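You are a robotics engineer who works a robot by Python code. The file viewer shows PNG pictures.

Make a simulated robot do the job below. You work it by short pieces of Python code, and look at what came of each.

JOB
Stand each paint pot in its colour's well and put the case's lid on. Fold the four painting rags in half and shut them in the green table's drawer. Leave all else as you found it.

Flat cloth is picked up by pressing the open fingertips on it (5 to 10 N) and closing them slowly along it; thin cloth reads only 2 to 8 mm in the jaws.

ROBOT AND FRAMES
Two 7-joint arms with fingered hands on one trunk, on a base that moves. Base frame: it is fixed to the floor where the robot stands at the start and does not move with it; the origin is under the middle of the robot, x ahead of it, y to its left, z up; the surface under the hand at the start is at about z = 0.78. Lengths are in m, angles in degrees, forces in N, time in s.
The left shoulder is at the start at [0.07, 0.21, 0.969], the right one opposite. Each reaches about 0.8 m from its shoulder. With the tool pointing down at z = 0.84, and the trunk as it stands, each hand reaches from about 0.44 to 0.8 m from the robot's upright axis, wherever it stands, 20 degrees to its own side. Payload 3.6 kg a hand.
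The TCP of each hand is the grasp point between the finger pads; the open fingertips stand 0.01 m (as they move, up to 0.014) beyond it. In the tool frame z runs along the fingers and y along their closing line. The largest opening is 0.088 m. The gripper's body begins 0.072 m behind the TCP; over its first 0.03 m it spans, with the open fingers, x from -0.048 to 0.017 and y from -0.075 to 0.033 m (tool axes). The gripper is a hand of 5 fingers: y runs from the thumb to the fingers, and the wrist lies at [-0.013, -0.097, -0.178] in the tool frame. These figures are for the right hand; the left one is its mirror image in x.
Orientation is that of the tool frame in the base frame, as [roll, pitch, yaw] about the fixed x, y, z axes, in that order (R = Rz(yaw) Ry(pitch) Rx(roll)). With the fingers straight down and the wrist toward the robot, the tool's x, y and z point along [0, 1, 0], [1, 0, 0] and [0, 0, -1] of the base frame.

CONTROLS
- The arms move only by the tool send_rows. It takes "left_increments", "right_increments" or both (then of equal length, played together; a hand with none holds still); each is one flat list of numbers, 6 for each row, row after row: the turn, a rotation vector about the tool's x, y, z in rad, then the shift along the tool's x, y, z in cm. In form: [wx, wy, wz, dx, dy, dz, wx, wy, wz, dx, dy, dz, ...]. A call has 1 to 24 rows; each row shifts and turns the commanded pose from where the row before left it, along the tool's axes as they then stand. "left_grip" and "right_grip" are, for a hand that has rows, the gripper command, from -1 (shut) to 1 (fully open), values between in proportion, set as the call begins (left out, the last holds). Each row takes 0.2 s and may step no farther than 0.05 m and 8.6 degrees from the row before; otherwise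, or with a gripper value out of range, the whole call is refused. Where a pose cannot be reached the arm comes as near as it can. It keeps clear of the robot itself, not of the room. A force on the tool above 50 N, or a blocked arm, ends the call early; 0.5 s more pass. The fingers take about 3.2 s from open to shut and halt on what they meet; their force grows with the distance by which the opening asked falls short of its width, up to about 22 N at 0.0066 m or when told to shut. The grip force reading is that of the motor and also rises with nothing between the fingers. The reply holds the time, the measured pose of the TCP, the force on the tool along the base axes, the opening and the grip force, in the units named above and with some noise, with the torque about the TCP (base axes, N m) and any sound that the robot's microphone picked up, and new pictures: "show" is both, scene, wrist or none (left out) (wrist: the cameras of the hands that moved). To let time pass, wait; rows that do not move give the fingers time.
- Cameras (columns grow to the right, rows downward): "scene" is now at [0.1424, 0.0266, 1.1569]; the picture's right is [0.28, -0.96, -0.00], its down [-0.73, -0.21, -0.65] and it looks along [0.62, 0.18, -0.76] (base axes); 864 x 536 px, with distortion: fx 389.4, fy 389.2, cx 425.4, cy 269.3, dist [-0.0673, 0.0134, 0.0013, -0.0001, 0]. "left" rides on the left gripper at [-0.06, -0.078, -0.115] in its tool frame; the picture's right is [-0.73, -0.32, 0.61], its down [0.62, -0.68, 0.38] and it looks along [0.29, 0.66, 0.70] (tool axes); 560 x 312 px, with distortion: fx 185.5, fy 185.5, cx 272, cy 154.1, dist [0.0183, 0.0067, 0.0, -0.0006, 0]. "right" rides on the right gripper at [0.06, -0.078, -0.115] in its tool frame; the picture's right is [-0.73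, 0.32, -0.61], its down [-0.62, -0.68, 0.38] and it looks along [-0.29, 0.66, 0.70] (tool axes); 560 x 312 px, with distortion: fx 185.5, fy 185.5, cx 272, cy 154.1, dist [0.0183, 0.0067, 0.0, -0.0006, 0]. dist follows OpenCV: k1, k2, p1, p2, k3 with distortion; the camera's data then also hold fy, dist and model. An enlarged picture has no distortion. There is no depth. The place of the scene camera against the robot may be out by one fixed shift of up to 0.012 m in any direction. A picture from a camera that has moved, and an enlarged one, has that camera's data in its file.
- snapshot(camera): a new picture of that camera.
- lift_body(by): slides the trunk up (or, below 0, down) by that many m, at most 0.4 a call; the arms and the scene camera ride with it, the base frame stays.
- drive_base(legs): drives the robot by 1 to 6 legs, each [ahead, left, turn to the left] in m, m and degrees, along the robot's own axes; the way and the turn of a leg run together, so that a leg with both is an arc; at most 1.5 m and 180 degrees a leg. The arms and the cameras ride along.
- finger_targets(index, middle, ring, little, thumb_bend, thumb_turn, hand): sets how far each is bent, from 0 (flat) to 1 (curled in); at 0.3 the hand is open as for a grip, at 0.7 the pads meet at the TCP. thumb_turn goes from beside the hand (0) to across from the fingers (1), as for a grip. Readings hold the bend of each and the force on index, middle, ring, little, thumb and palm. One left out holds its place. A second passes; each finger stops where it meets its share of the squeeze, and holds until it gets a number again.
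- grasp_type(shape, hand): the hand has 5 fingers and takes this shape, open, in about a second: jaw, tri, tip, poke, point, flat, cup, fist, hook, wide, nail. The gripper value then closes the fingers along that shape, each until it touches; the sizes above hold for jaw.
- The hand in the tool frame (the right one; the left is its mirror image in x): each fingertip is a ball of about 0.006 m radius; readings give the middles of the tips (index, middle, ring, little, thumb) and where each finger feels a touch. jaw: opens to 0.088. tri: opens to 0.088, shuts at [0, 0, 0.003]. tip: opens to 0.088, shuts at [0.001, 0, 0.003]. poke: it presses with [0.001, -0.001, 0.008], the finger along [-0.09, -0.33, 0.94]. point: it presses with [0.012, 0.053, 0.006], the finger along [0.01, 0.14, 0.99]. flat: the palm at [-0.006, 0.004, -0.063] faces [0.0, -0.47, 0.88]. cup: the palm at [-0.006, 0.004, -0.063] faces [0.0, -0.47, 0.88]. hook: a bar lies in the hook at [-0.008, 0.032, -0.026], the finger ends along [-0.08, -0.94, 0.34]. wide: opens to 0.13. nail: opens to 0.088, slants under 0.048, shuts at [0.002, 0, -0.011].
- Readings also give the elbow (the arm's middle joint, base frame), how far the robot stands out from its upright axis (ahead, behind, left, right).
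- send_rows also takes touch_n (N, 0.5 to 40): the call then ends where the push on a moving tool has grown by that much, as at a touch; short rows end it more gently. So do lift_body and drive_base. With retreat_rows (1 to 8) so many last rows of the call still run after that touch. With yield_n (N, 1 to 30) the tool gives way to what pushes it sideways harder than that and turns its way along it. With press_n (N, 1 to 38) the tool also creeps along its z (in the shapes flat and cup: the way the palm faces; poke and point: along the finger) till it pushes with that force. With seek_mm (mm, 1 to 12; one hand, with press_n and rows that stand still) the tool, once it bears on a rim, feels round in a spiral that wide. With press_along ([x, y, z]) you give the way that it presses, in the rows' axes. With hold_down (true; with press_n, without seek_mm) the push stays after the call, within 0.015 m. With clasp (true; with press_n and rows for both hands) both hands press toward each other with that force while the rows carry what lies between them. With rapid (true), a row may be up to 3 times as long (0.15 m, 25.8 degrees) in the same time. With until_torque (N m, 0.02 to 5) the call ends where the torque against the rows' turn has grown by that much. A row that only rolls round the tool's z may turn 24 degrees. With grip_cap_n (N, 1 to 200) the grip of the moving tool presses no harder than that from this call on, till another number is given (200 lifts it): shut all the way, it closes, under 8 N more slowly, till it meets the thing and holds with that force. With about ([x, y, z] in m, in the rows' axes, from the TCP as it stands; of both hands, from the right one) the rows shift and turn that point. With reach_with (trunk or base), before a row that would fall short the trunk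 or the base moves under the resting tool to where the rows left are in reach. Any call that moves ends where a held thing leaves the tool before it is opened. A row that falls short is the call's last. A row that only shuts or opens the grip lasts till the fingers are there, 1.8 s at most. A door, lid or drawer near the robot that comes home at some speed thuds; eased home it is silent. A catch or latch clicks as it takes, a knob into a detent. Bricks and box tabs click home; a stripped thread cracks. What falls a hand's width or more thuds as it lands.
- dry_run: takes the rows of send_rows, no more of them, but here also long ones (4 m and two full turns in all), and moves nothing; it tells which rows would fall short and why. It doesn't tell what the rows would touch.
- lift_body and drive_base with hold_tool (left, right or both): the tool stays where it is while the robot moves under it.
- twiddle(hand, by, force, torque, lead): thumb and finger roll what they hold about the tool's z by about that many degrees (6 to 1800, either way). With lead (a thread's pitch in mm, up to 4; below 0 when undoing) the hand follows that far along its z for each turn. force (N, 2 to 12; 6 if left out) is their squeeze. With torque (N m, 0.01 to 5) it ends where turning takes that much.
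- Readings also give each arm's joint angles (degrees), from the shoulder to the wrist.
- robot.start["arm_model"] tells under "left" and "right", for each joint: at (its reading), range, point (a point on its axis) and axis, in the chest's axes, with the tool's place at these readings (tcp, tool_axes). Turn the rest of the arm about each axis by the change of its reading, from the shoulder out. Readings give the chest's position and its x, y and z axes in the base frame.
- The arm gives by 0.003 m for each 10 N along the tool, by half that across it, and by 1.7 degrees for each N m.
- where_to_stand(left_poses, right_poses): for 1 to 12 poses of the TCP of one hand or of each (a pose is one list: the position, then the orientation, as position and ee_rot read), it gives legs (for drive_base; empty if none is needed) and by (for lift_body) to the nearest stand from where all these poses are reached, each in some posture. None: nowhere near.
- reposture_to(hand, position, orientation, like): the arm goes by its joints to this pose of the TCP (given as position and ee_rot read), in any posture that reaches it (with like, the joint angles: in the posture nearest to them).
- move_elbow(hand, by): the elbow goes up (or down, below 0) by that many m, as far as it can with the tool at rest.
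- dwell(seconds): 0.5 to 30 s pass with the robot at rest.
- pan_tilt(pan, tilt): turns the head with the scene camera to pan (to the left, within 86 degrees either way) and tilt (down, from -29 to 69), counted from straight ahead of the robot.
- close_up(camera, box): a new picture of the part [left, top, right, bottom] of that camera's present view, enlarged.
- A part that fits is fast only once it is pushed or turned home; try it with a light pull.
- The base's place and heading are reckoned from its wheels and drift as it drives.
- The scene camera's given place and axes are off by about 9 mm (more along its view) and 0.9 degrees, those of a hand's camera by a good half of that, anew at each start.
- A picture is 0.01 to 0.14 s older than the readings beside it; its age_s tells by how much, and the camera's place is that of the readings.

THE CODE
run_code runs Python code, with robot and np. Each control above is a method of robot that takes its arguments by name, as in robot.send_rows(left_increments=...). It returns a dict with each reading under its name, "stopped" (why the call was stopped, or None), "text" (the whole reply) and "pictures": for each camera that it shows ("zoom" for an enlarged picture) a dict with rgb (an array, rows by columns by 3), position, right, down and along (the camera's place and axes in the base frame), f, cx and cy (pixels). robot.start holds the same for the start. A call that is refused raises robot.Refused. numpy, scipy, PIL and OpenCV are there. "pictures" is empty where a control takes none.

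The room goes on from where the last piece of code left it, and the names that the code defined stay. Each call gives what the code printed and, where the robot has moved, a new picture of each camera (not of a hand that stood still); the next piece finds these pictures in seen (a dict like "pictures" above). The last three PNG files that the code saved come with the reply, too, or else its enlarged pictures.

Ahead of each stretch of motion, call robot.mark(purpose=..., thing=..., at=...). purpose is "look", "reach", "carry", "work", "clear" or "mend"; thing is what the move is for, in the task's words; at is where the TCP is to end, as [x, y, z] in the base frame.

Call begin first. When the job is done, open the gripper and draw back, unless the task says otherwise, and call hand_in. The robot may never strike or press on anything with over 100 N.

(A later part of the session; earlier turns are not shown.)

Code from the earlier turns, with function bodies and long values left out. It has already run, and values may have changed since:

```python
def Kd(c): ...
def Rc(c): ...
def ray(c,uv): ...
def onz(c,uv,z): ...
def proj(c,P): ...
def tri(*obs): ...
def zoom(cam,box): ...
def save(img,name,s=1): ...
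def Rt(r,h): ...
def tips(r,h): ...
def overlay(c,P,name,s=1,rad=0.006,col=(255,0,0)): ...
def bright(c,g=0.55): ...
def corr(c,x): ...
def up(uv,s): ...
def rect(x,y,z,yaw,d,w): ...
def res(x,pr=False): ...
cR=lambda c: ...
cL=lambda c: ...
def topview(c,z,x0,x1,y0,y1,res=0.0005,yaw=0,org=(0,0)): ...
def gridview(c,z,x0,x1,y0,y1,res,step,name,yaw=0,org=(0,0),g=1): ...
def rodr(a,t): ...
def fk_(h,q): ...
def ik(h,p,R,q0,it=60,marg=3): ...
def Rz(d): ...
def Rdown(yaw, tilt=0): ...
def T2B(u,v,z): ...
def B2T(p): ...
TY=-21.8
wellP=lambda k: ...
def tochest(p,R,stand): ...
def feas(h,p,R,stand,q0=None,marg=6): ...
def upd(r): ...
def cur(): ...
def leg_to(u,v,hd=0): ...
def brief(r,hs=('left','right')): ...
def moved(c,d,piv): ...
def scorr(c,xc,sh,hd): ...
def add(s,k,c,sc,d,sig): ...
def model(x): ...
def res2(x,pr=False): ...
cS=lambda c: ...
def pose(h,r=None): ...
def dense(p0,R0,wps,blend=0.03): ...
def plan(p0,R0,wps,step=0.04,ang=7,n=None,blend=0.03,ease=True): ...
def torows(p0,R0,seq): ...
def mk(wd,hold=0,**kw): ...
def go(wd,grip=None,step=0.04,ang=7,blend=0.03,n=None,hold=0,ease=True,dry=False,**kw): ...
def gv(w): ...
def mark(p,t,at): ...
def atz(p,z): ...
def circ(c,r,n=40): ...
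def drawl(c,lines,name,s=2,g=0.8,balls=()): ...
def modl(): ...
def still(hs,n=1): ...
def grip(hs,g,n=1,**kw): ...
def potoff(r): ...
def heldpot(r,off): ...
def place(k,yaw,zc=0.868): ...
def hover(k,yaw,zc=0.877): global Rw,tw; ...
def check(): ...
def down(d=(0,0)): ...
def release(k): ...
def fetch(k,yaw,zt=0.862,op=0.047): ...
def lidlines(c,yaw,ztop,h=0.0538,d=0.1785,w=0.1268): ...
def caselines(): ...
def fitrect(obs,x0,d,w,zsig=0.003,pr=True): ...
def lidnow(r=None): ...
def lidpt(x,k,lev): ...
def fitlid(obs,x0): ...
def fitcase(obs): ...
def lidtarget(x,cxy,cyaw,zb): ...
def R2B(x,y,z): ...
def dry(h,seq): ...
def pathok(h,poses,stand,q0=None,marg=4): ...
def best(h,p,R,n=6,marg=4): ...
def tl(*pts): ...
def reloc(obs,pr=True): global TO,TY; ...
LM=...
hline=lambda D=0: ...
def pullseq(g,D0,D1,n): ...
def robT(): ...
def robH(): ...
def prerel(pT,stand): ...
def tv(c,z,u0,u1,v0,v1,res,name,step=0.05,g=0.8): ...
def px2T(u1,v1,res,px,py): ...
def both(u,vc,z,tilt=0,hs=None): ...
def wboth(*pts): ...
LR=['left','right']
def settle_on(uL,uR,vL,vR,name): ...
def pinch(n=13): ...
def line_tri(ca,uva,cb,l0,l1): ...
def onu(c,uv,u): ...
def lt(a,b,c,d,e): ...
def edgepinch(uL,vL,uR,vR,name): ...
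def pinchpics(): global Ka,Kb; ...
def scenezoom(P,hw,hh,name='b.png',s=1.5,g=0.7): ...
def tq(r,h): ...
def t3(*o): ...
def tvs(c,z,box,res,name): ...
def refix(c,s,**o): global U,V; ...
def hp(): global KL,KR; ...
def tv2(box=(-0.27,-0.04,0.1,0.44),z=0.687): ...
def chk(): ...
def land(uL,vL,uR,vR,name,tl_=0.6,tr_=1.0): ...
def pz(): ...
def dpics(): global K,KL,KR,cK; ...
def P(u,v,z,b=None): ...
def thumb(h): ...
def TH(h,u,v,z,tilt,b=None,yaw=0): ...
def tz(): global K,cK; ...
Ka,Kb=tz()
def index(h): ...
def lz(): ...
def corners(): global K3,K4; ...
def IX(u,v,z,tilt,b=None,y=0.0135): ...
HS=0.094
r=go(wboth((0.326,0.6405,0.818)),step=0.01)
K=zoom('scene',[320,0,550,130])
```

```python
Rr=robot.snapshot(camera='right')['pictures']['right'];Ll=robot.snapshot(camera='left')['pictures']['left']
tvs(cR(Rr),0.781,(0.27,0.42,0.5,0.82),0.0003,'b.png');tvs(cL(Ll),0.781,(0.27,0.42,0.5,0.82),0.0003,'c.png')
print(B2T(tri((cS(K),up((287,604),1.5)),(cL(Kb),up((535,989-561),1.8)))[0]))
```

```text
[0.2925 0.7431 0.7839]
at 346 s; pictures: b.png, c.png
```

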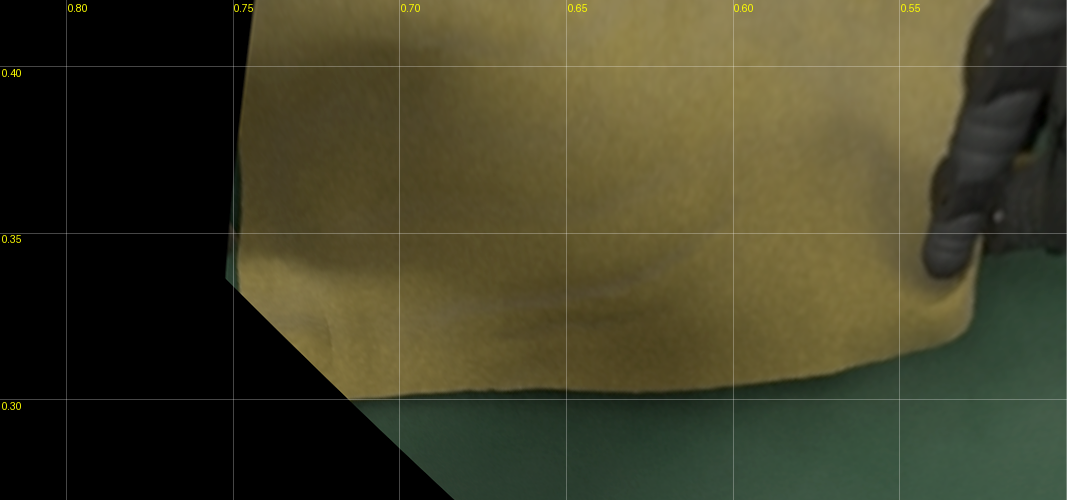

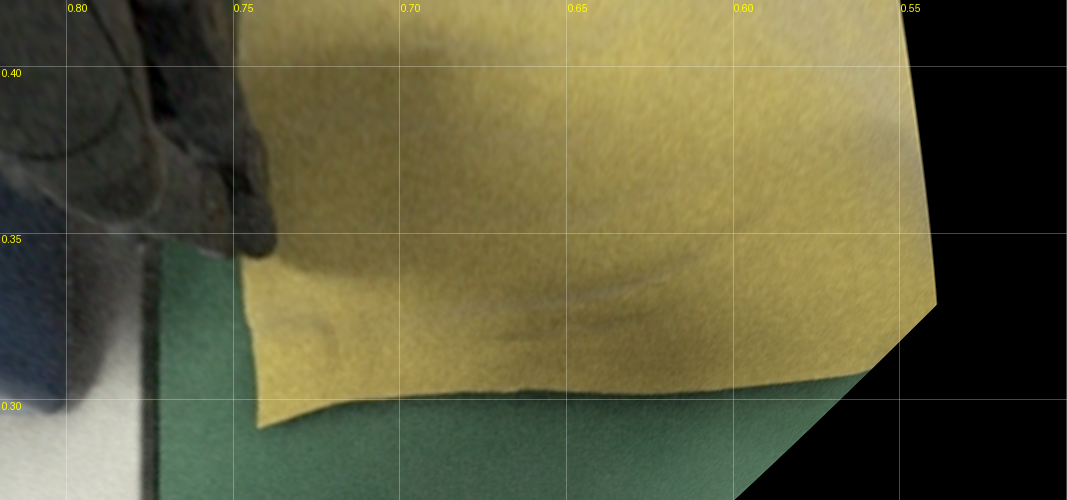

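```python
tL=T2B(0.320,0.722,0.7915);RL=Rdown(TY,1.3);mark('mend','yellow painting rag',tL)
r=go({'left':[(tL+[0,0,0.018],RL)]},grip=gv(0.056),n=3,hold=5)
r=go({'left':[(tL,RL)]},step=0.012)
r=upd(robot.send_rows(**still(['left'],5),press_n=7));brief(r,['left']);print(tq(r,'left'),r['left_fingertips'])
pinchpics()
```

```text
t 350.2 stopped None base [0.3361, 0.6044, -22.4] chest [0.3397, 0.6061, 1.0503]
  left T [0.3203 0.7231 0.7907] rot [178.6, 0.1, 67.8] F [-0.1, 1.4, 7.2] w 0.0569 g 0.0 ff [0.0, 0.0, 0.0, 0.0, 4.4, 0.0] q [91.1, 14.4, -111.5, 55.6, 70.3, -46.6, 56.8]
Tv 0.114 Tu 0.040 Fu -0.6 Fv 1.3 Fz 7.2 [[-0.0052, 0.0342, 0.0036], [0.0094, 0.0337, 0.0034], [0.0228, 0.0345, 0.0011], [0.0359, 0.0328, -0.0105], [0.0001, -0.0339, 0.003]]
at 350 s; pictures: scene, left, a.png
```

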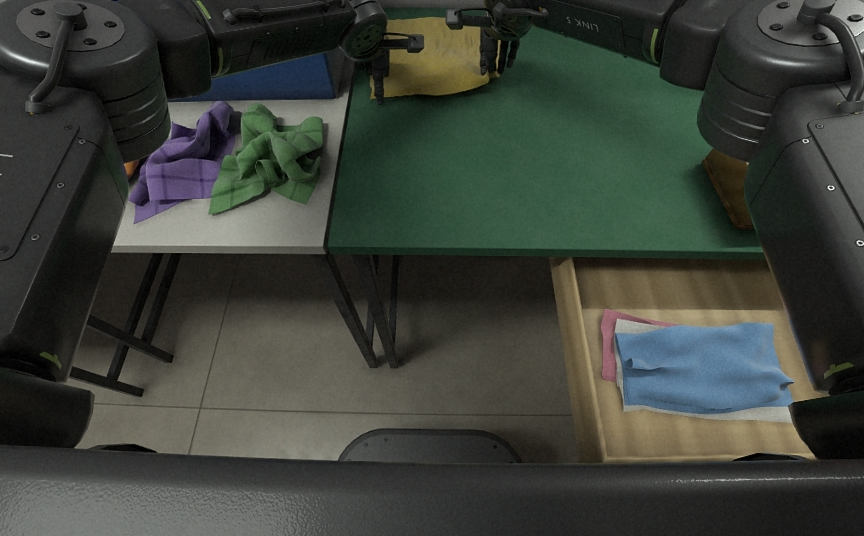

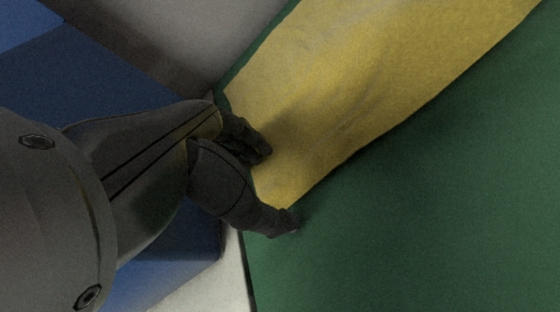

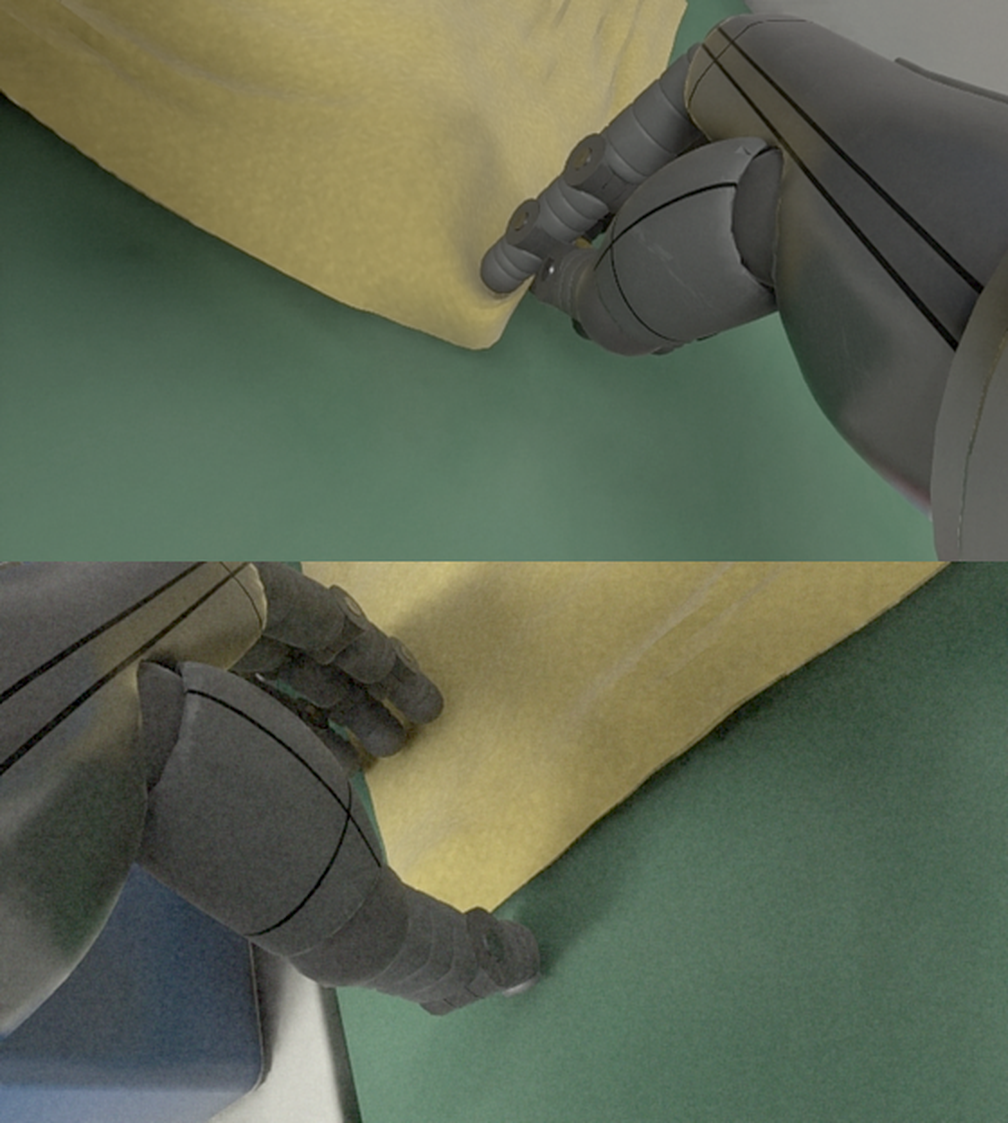

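```python
mark('work','yellow painting rag',tL-[0,0,0.002])
r=upd(robot.send_rows(**still(['left'],2),left_grip=gv(0.015),press_n=6));brief(r);print(tq(r,'left'),r['left_fingertips'],r['right_fingertips'])
pz()
```

```text
t 352.7 stopped None base [0.3361, 0.6044, -22.4] chest [0.34, 0.6057, 1.0503]
  left T [0.3207 0.7225 0.7908] rot [178.4, 0.2, 67.8] F [1.7, -0.8, 6.7] w 0.0095 g 0.9 ff [0.0, 0.1, 0.0, 0.0, 0.0, 0.0] q [91.1, 14.4, -111.4, 55.8, 70.0, -46.5, 57.0]
  right T [0.3263 0.5462 0.8148] rot [-180.0, 0.1, 67.7] F [0.1, -0.1, 0.3] w 0.0 g 19.8 ff [0.1, 0.0, 0.1, 0.0, 0.1, 0.0] q [91.9, 12.0, -108.2, 50.9, -105.5, 50.0, -129.8]
Tv 0.004 Tu 0.009 Fu 1.9 Fv -0.1 Fz 6.7 [[-0.0057, 0.0019, 0.003], [0.0109, 0.0166, 0.0023], [0.0231, 0.0039, 0.0004], [0.0352, 0.0054, -0.011], [0.0003, -0.0112, 0.0019]] [[0.0052, -0.0042, 0.0005], [-0.0085, 0.0137, 0.0037], [-0.0227, 0.0, 0.0003], [-0.0356, 0.0012, -0.0097], [-0.0059, 0.003, -0.002]]
at 353 s; pictures: scene, left, a.png, b.png
```

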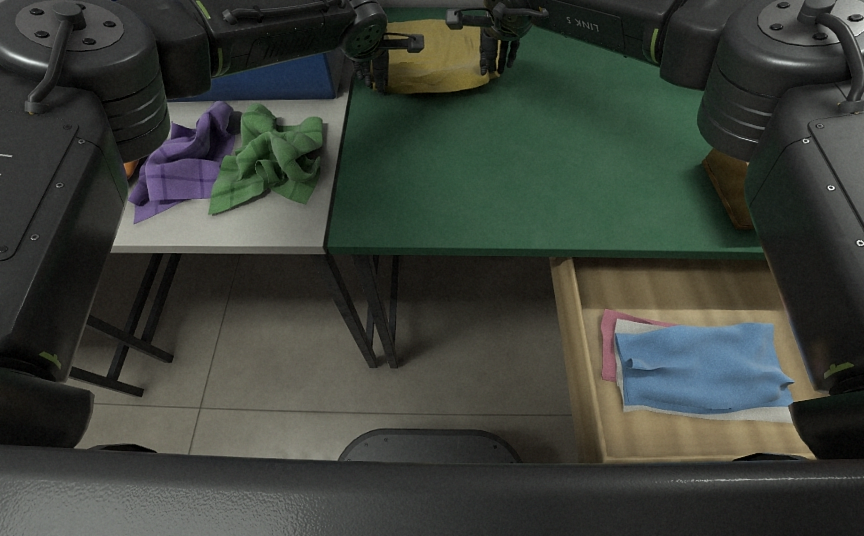

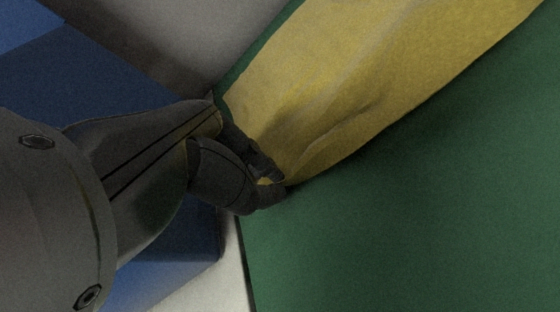

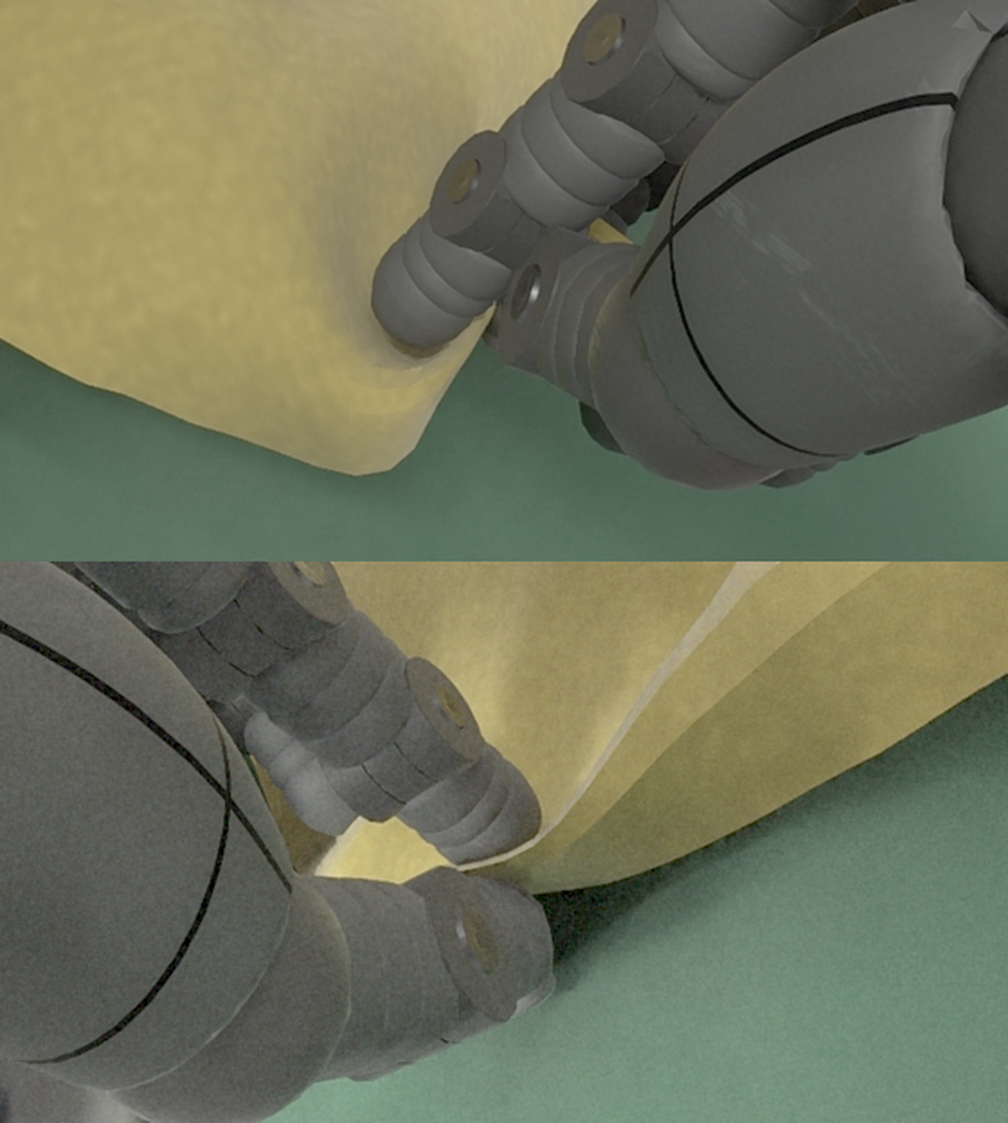

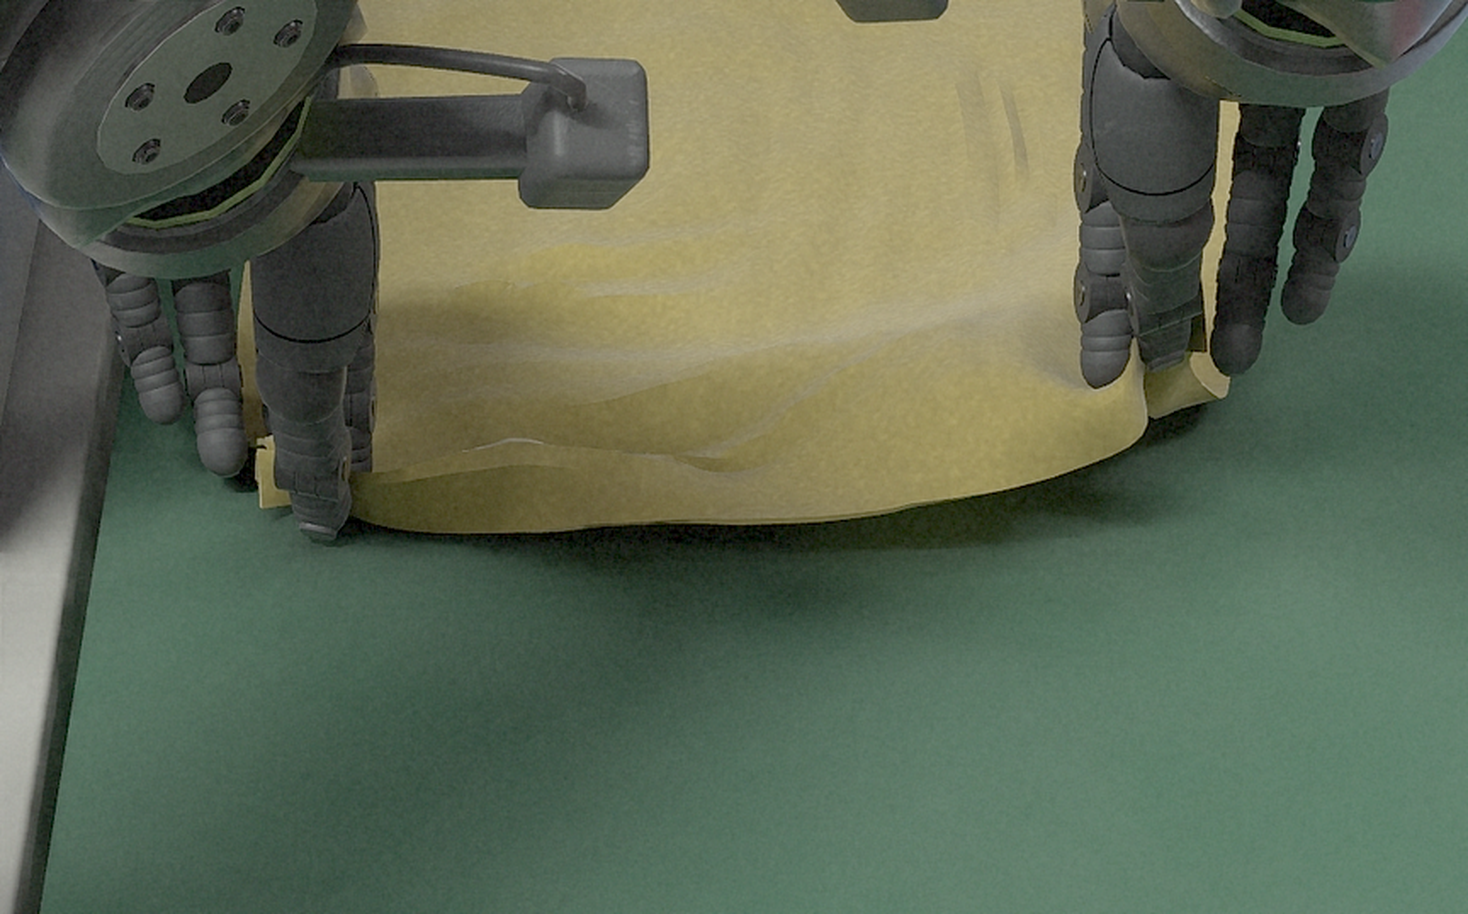

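```python
r=grip(['left'],-1,1)
HS=0.091
mark('carry','yellow painting rag',T2B(0.32,0.634+HS,0.86))
r=go(wboth((0.322,0.634,0.865)),step=0.015);brief(r);print(r['left_fingertips'],r['right_fingertips'])
pinchpics();K=zoom('scene',[320,0,550,130]);save(bright(K,0.6)['rgb'],'b.png',1.5)
```

```text
t 355.6 stopped None base [0.3361, 0.6044, -22.4] chest [0.3408, 0.6055, 1.0502]
  left T [0.3218 0.7244 0.8616] rot [-179.9, -0.1, 67.7] F [-0.1, -0.2, 0.4] w 0.0027 g 19.6 ff [0.1, 0.1, 0.0, 0.1, 0.0, 0.0] q [96.7, 15.6, -106.4, 56.4, 75.6, -54.7, 49.9]
  right T [0.322  0.5427 0.865 ] rot [-179.9, 0.1, 67.7] F [0.0, 0.0, -0.2] w 0.0 g 19.8 ff [0.1, 0.1, 0.0, 0.0, 0.0, 0.0] q [97.1, 14.5, -106.6, 55.4, -103.5, 54.7, -130.5]
[[-0.0063, 0.0028, 0.0038], [0.0091, 0.009, 0.0013], [0.023, -0.0005, 0.0003], [0.0354, 0.0025, -0.0098], [-0.0003, -0.0047, 0.0005]] [[0.0052, -0.0042, 0.0005], [-0.0085, 0.0137, 0.0037], [-0.0227, 0.0, 0.0003], [-0.0356, 0.0012, -0.0097], [-0.0059, 0.003, -0.002]]
at 356 s; pictures: scene, right, left, a.png, b.png
```

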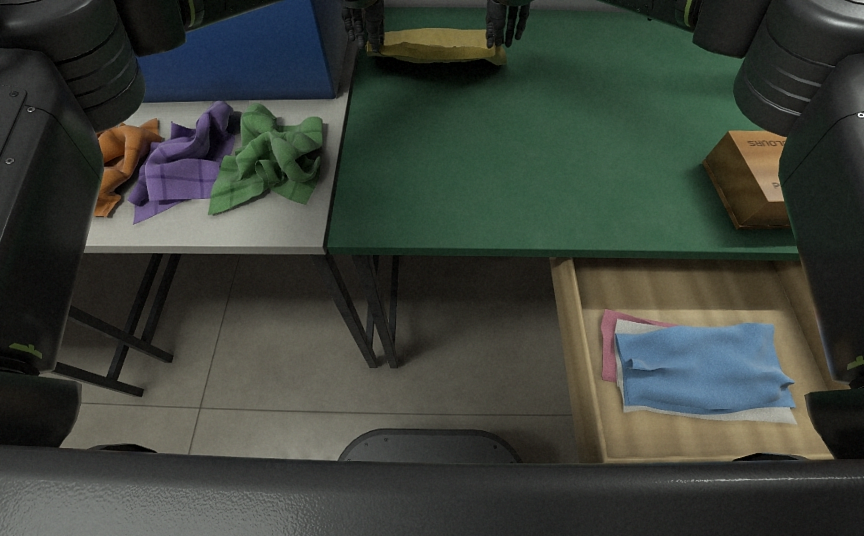

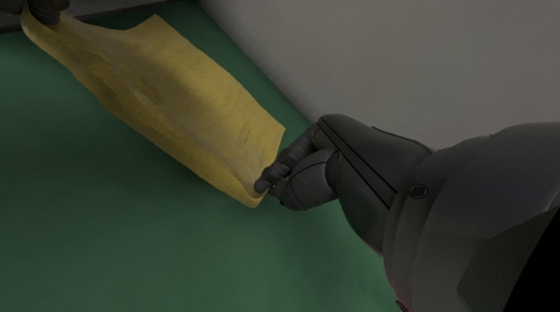

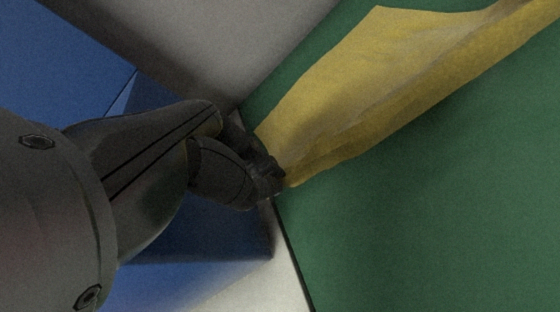

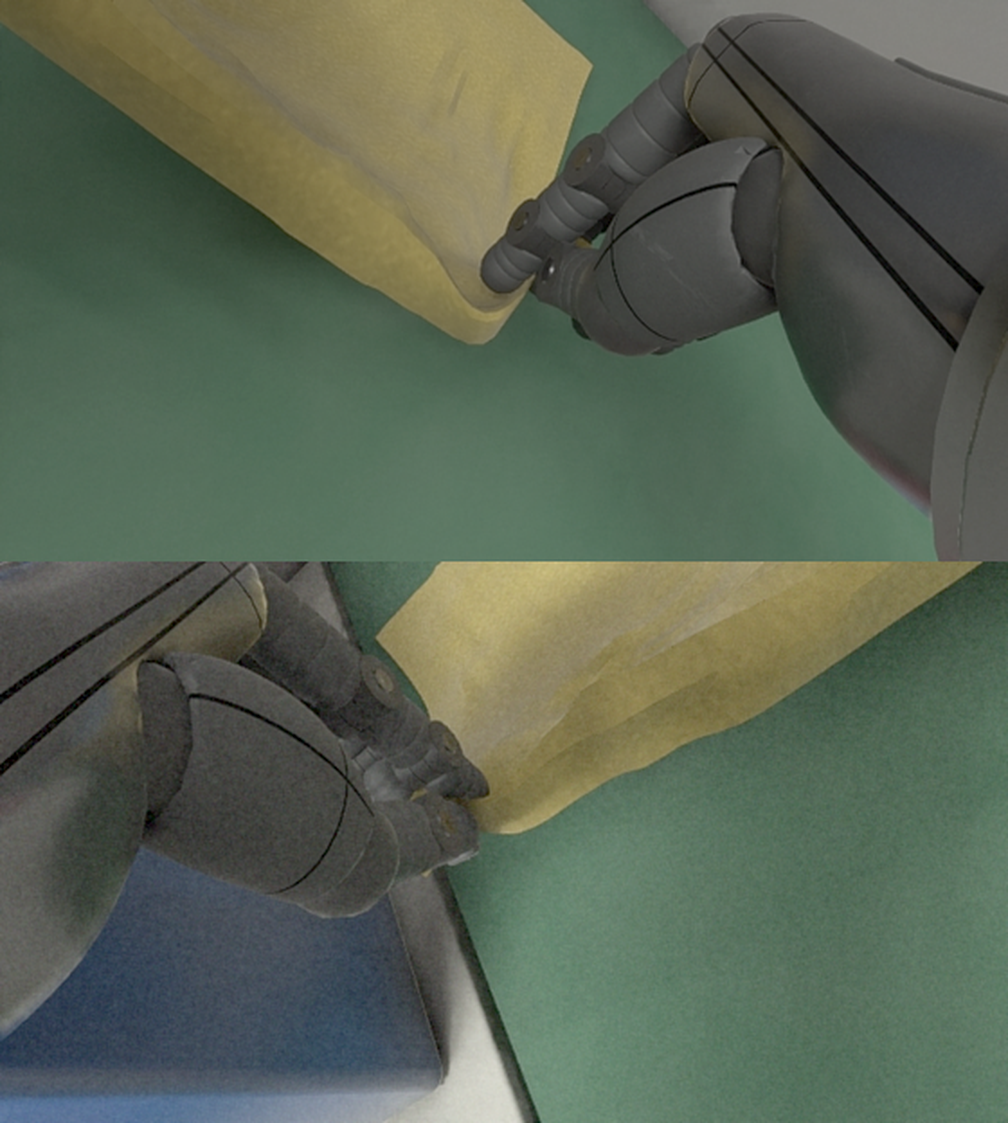

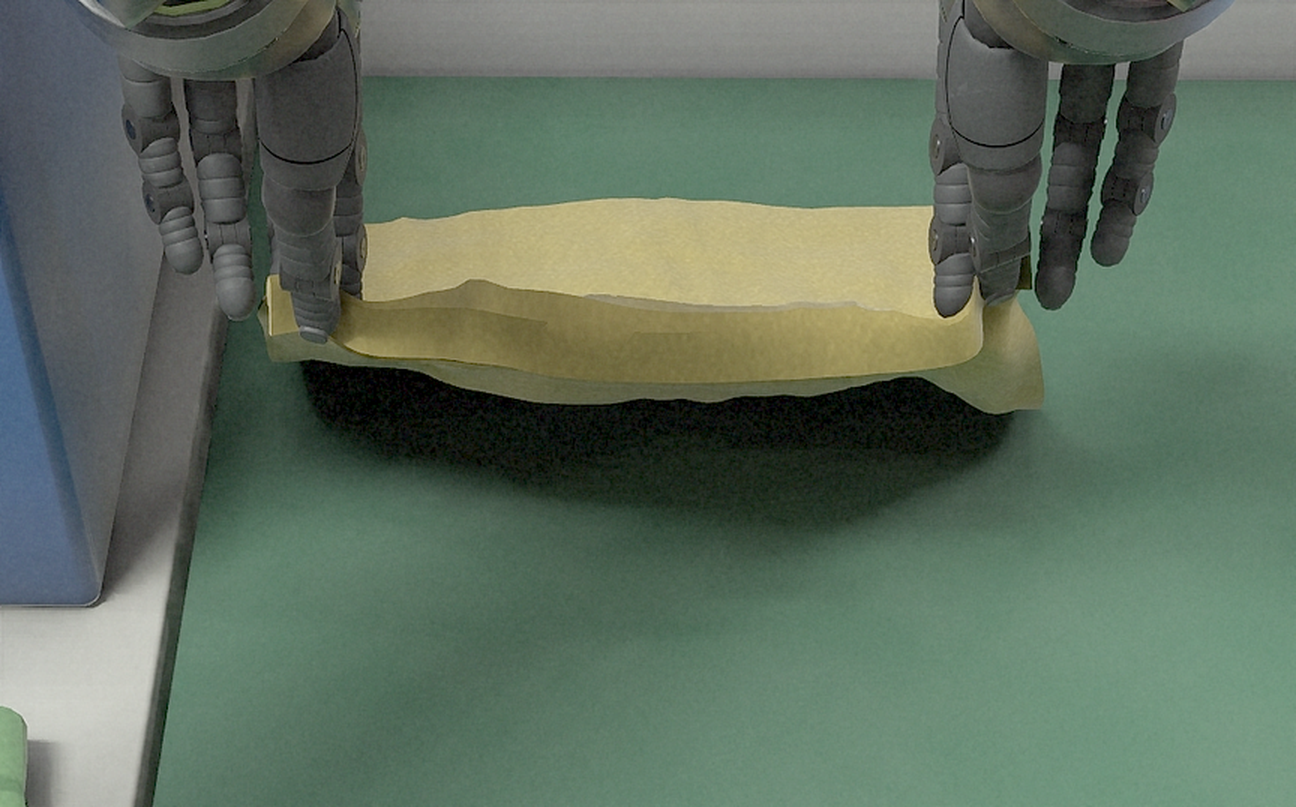

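```python
HS=0.094;rt=robT()
mark('carry','yellow painting rag',T2B(-0.18,0.31+HS,1.035))
w=wboth((0.305,0.63,0.98,0.06),(rt[0]+0.53,rt[1]-0.01,1.04))
d=go(w,dry=True);print(d[:100]);assert d.startswith('every')
r=go(w,step=0.028);brief(r)
if not r['stopped']:
    r=upd(robot.drive_base(legs=[leg_to(-0.725,0.31)]));brief(r);print(robT(),robH())
S=robot.snapshot(camera='scene')['pictures']['scene'];c=cS(S)
for k in ['cFR','cFL','pL','pR']: print(k,proj(c,T2B(*LM[k]))[0])
K=zoom('scene',[280,0,660,280]);cK=cS(K);save(bright(K,0.7)['rgb'],'a.png',1.8)
KR=zoom('right',[0,0,330,312]);KL=zoom('left',[230,0,560,312]);save(bright(KL,0.6)['rgb'],'b.png',2);save(bright(KR,0.6)['rgb'],'c.png',2)
```

```text
every row is in reach
left fingertips at the last pose, as now bent (base frame): [[0.859, 0.474, 1.
t 358.8 stopped None base [0.3361, 0.6043, -22.4] chest [0.3397, 0.6059, 1.0498]
  left T [0.1357 0.7133 1.0399] rot [-180.0, -0.2, 67.7] F [-0.2, -0.9, 0.3] w 0.0027 g 20.3 ff [0.1, 0.1, 0.0, 0.0, 0.0, 0.0] q [133.6, 30.9, -113.1, 104.2, 90.5, -69.7, 72.1]
  right T [0.136 0.525 1.039] rot [-179.9, 0.0, 67.7] F [0.8, 0.7, -0.3] w 0.0 g 19.8 ff [0.0, 0.0, 0.0, 0.0, 0.0, 0.1] q [132.8, 35.2, -112.5, 105.6, -90.6, 70.2, -110.6]
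t 362.0 stopped None base [-0.0833, 0.4506, -22.5] chest [-0.0787, 0.4488, 1.0498]
  left T [-0.1917  0.4081  1.0407] rot [-180.0, -0.2, 67.5] F [0.0, -1.5, 0.1] w 0.0027 g 19.6 ff [0.0, 0.1, 0.1, 0.0, 0.0, 0.0] q [133.6, 30.9, -113.0, 104.2, 90.6, -69.8, 72.0]
  right T [-0.1917  0.2197  1.0399] rot [-180.0, -0.1, 67.5] F [-0.1, 0.4, 0.4] w 0.0 g 20.1 ff [0.0, 0.0, 0.0, 0.0, 0.1, 0.0] q [132.8, 35.3, -112.4, 105.6, -90.5, 70.2, -110.6]
[-0.7235  0.3286  0.    ] -0.21554686820520885
cFR [618.4208  88.8864]
cFL [184.2018  91.2818]
pL [340.5918 223.4149]
pR [618.2371 224.7687]
at 364 s; pictures: scene, right, left, a.png, b.png, c.png
```

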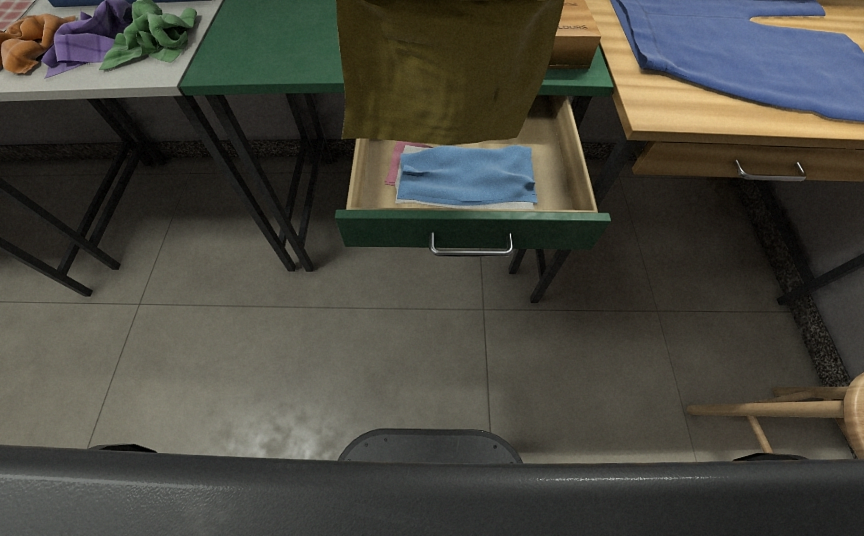

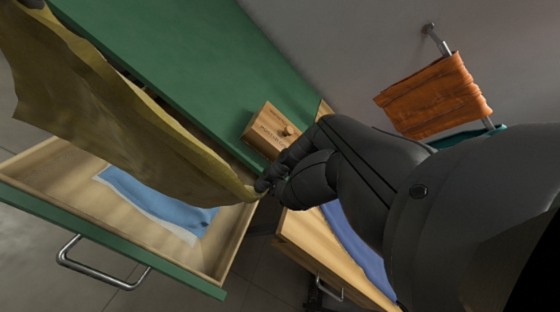

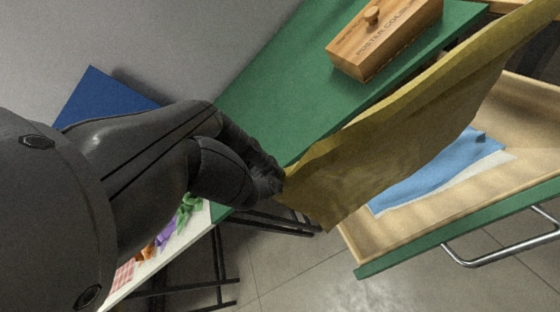

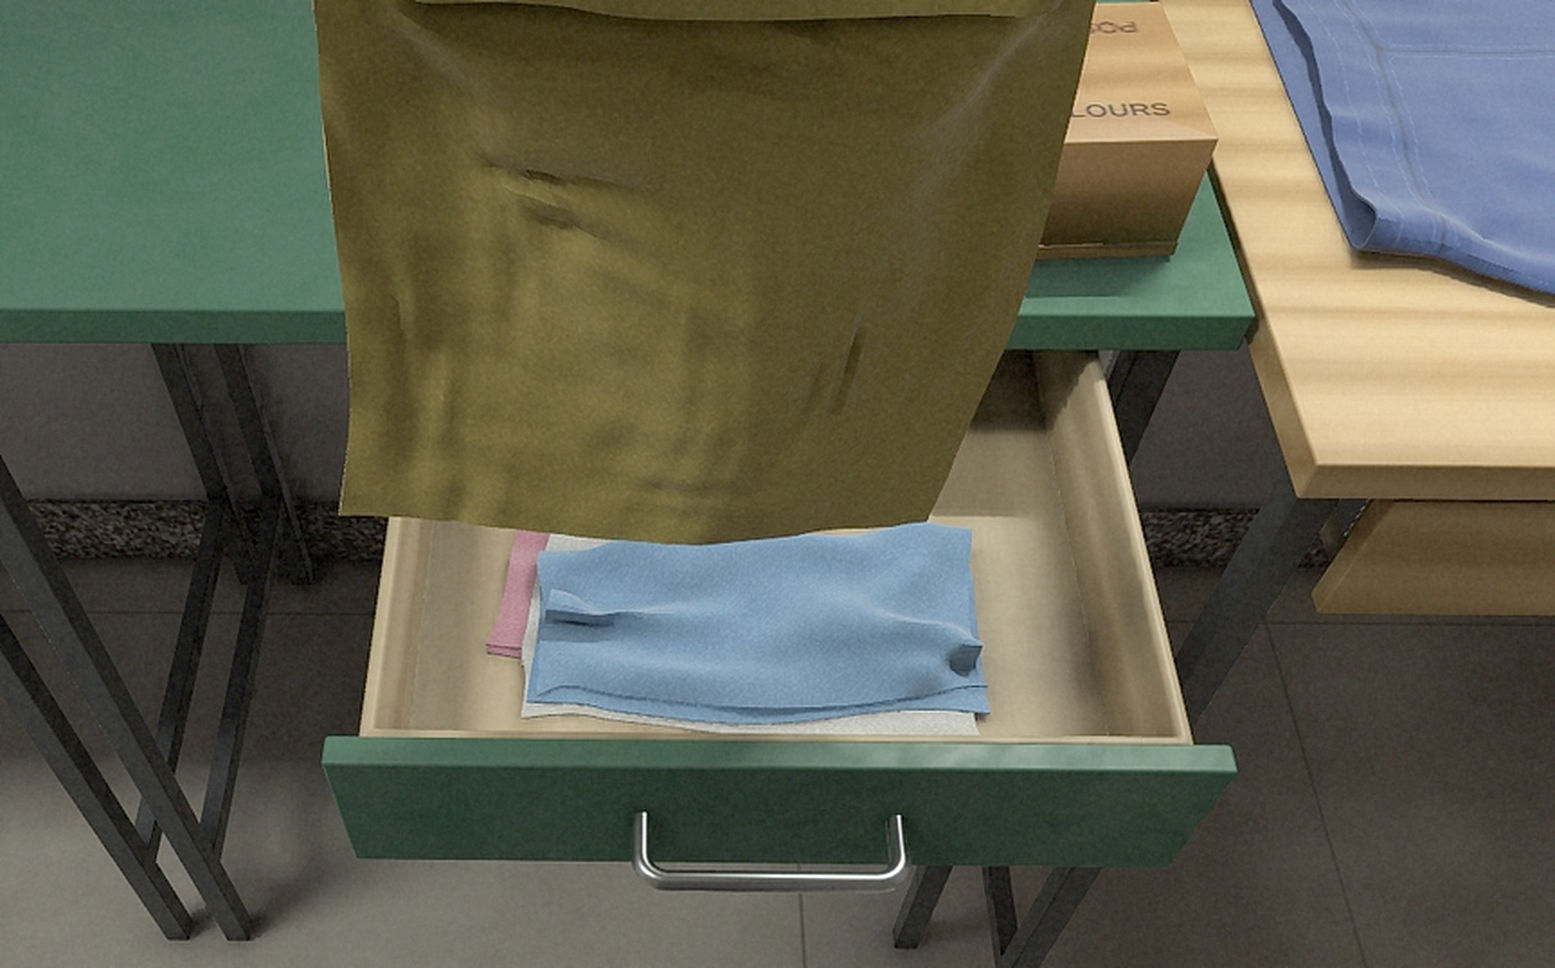

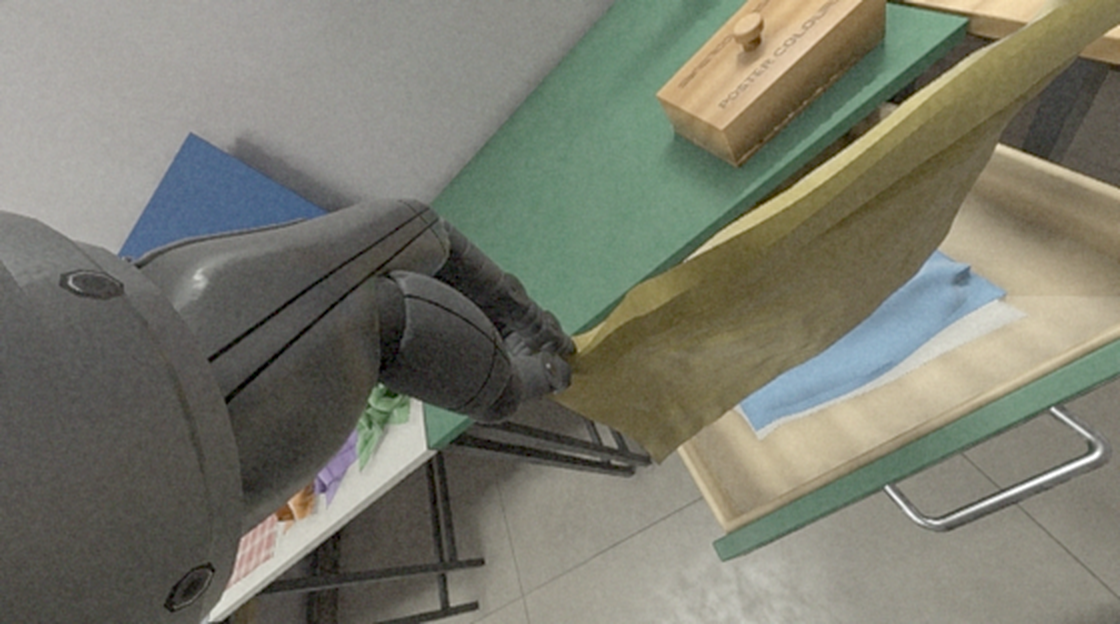

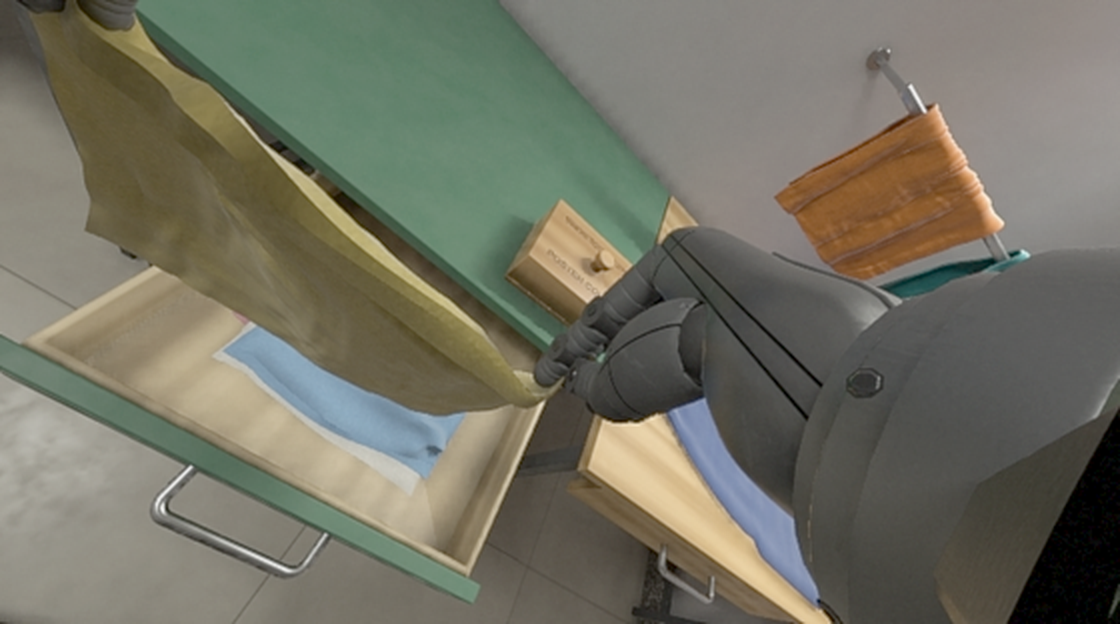

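```python
refix(cK,1.8,pL=(322,762),pR=(1238,771),cFR=(1255,316))
brief(cur())
a=cL(KL);b=cR(KR)
t3((cK,(339,516)),(a,(657,465)),(b,(86,229)))
t3((cK,(928,521)),(a,(938,248)),(b,(437,415)))
print('stack');t3((cK,(989,714)),(a,(1005,293)),(b,(426,480)))
t3((cK,(981,644)),(a,(970,266)),(b,(441,449)))
t3((cK,(522,718)),(a,(760,438)),(b,(214,358)))
K=zoom('scene',[280,0,660,280]);cK=cS(K);save(bright(K,0.7)['rgb'],'a.png',1.8)
```

```text
reloc [ 0.0088  0.0045 -0.5237] TY -22.808146627043122 [ 0.4  0.3 -0.6  0.3  0.3 -0.7 -0.5]
[-0.7328  0.3144  0.    ] 0.3081466270431221
t 362.0 stopped None base [-0.0833, 0.4506, -22.5] chest [-0.0787, 0.4488, 1.0498]
  left T [-0.2018  0.3987  1.0407] rot [-180.0, -0.2, 67.5] F [0.0, -1.5, 0.1] w 0.0027 g 19.6 ff [0.0, 0.1, 0.1, 0.0, 0.0, 0.0] q [133.6, 30.9, -113.0, 104.2, 90.6, -69.8, 72.0]
  right T [-0.2     0.2104  1.0399] rot [-180.0, -0.1, 67.5] F [-0.1, 0.4, 0.4] w 0.0 g 20.1 ff [0.0, 0.0, 0.0, 0.0, 0.1, 0.0] q [132.8, 35.3, -112.4, 105.6, -90.5, 70.2, -110.6]
[-0.1943  0.4514  0.8252] [0.0012, 0.002, 0.0027]
[-0.1571  0.1888  0.7911] [0.002, 0.0037, 0.0029]
stack
[-0.1833  0.1376  0.6794] [0.0007, 0.0021, 0.0019]
[-0.1542  0.1447  0.7014] [0.0011, 0.0009, 0.0012]
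[-0.1866  0.3829  0.6755] [0.001, 0.0009, 0.0019]
at 365 s; pictures: a.png
```

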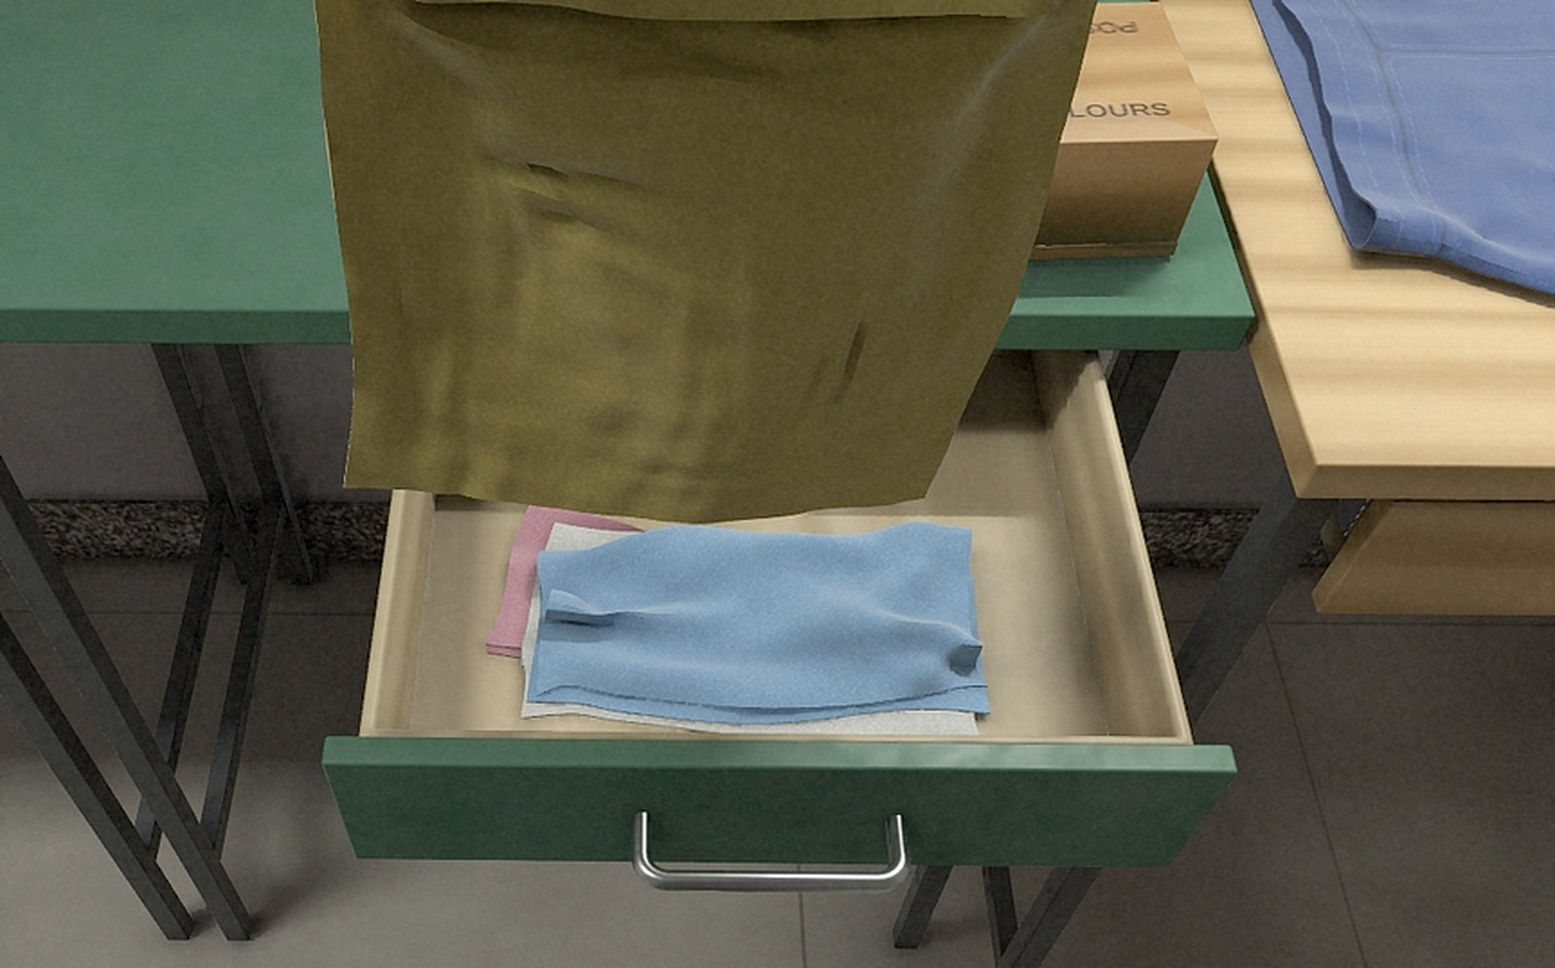

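```python
KR=zoom('right',[0,0,330,312]);KL=zoom('left',[230,0,560,312]);save(bright(KL,0.6)['rgb'],'b.png',2);save(bright(KR,0.6)['rgb'],'c.png',2)
K=zoom('scene',[280,0,660,280]);cK=cS(K);save(bright(K,0.7)['rgb'],'a.png',1.8)
```

```text
at 365 s; pictures: b.png, c.png, a.png
```

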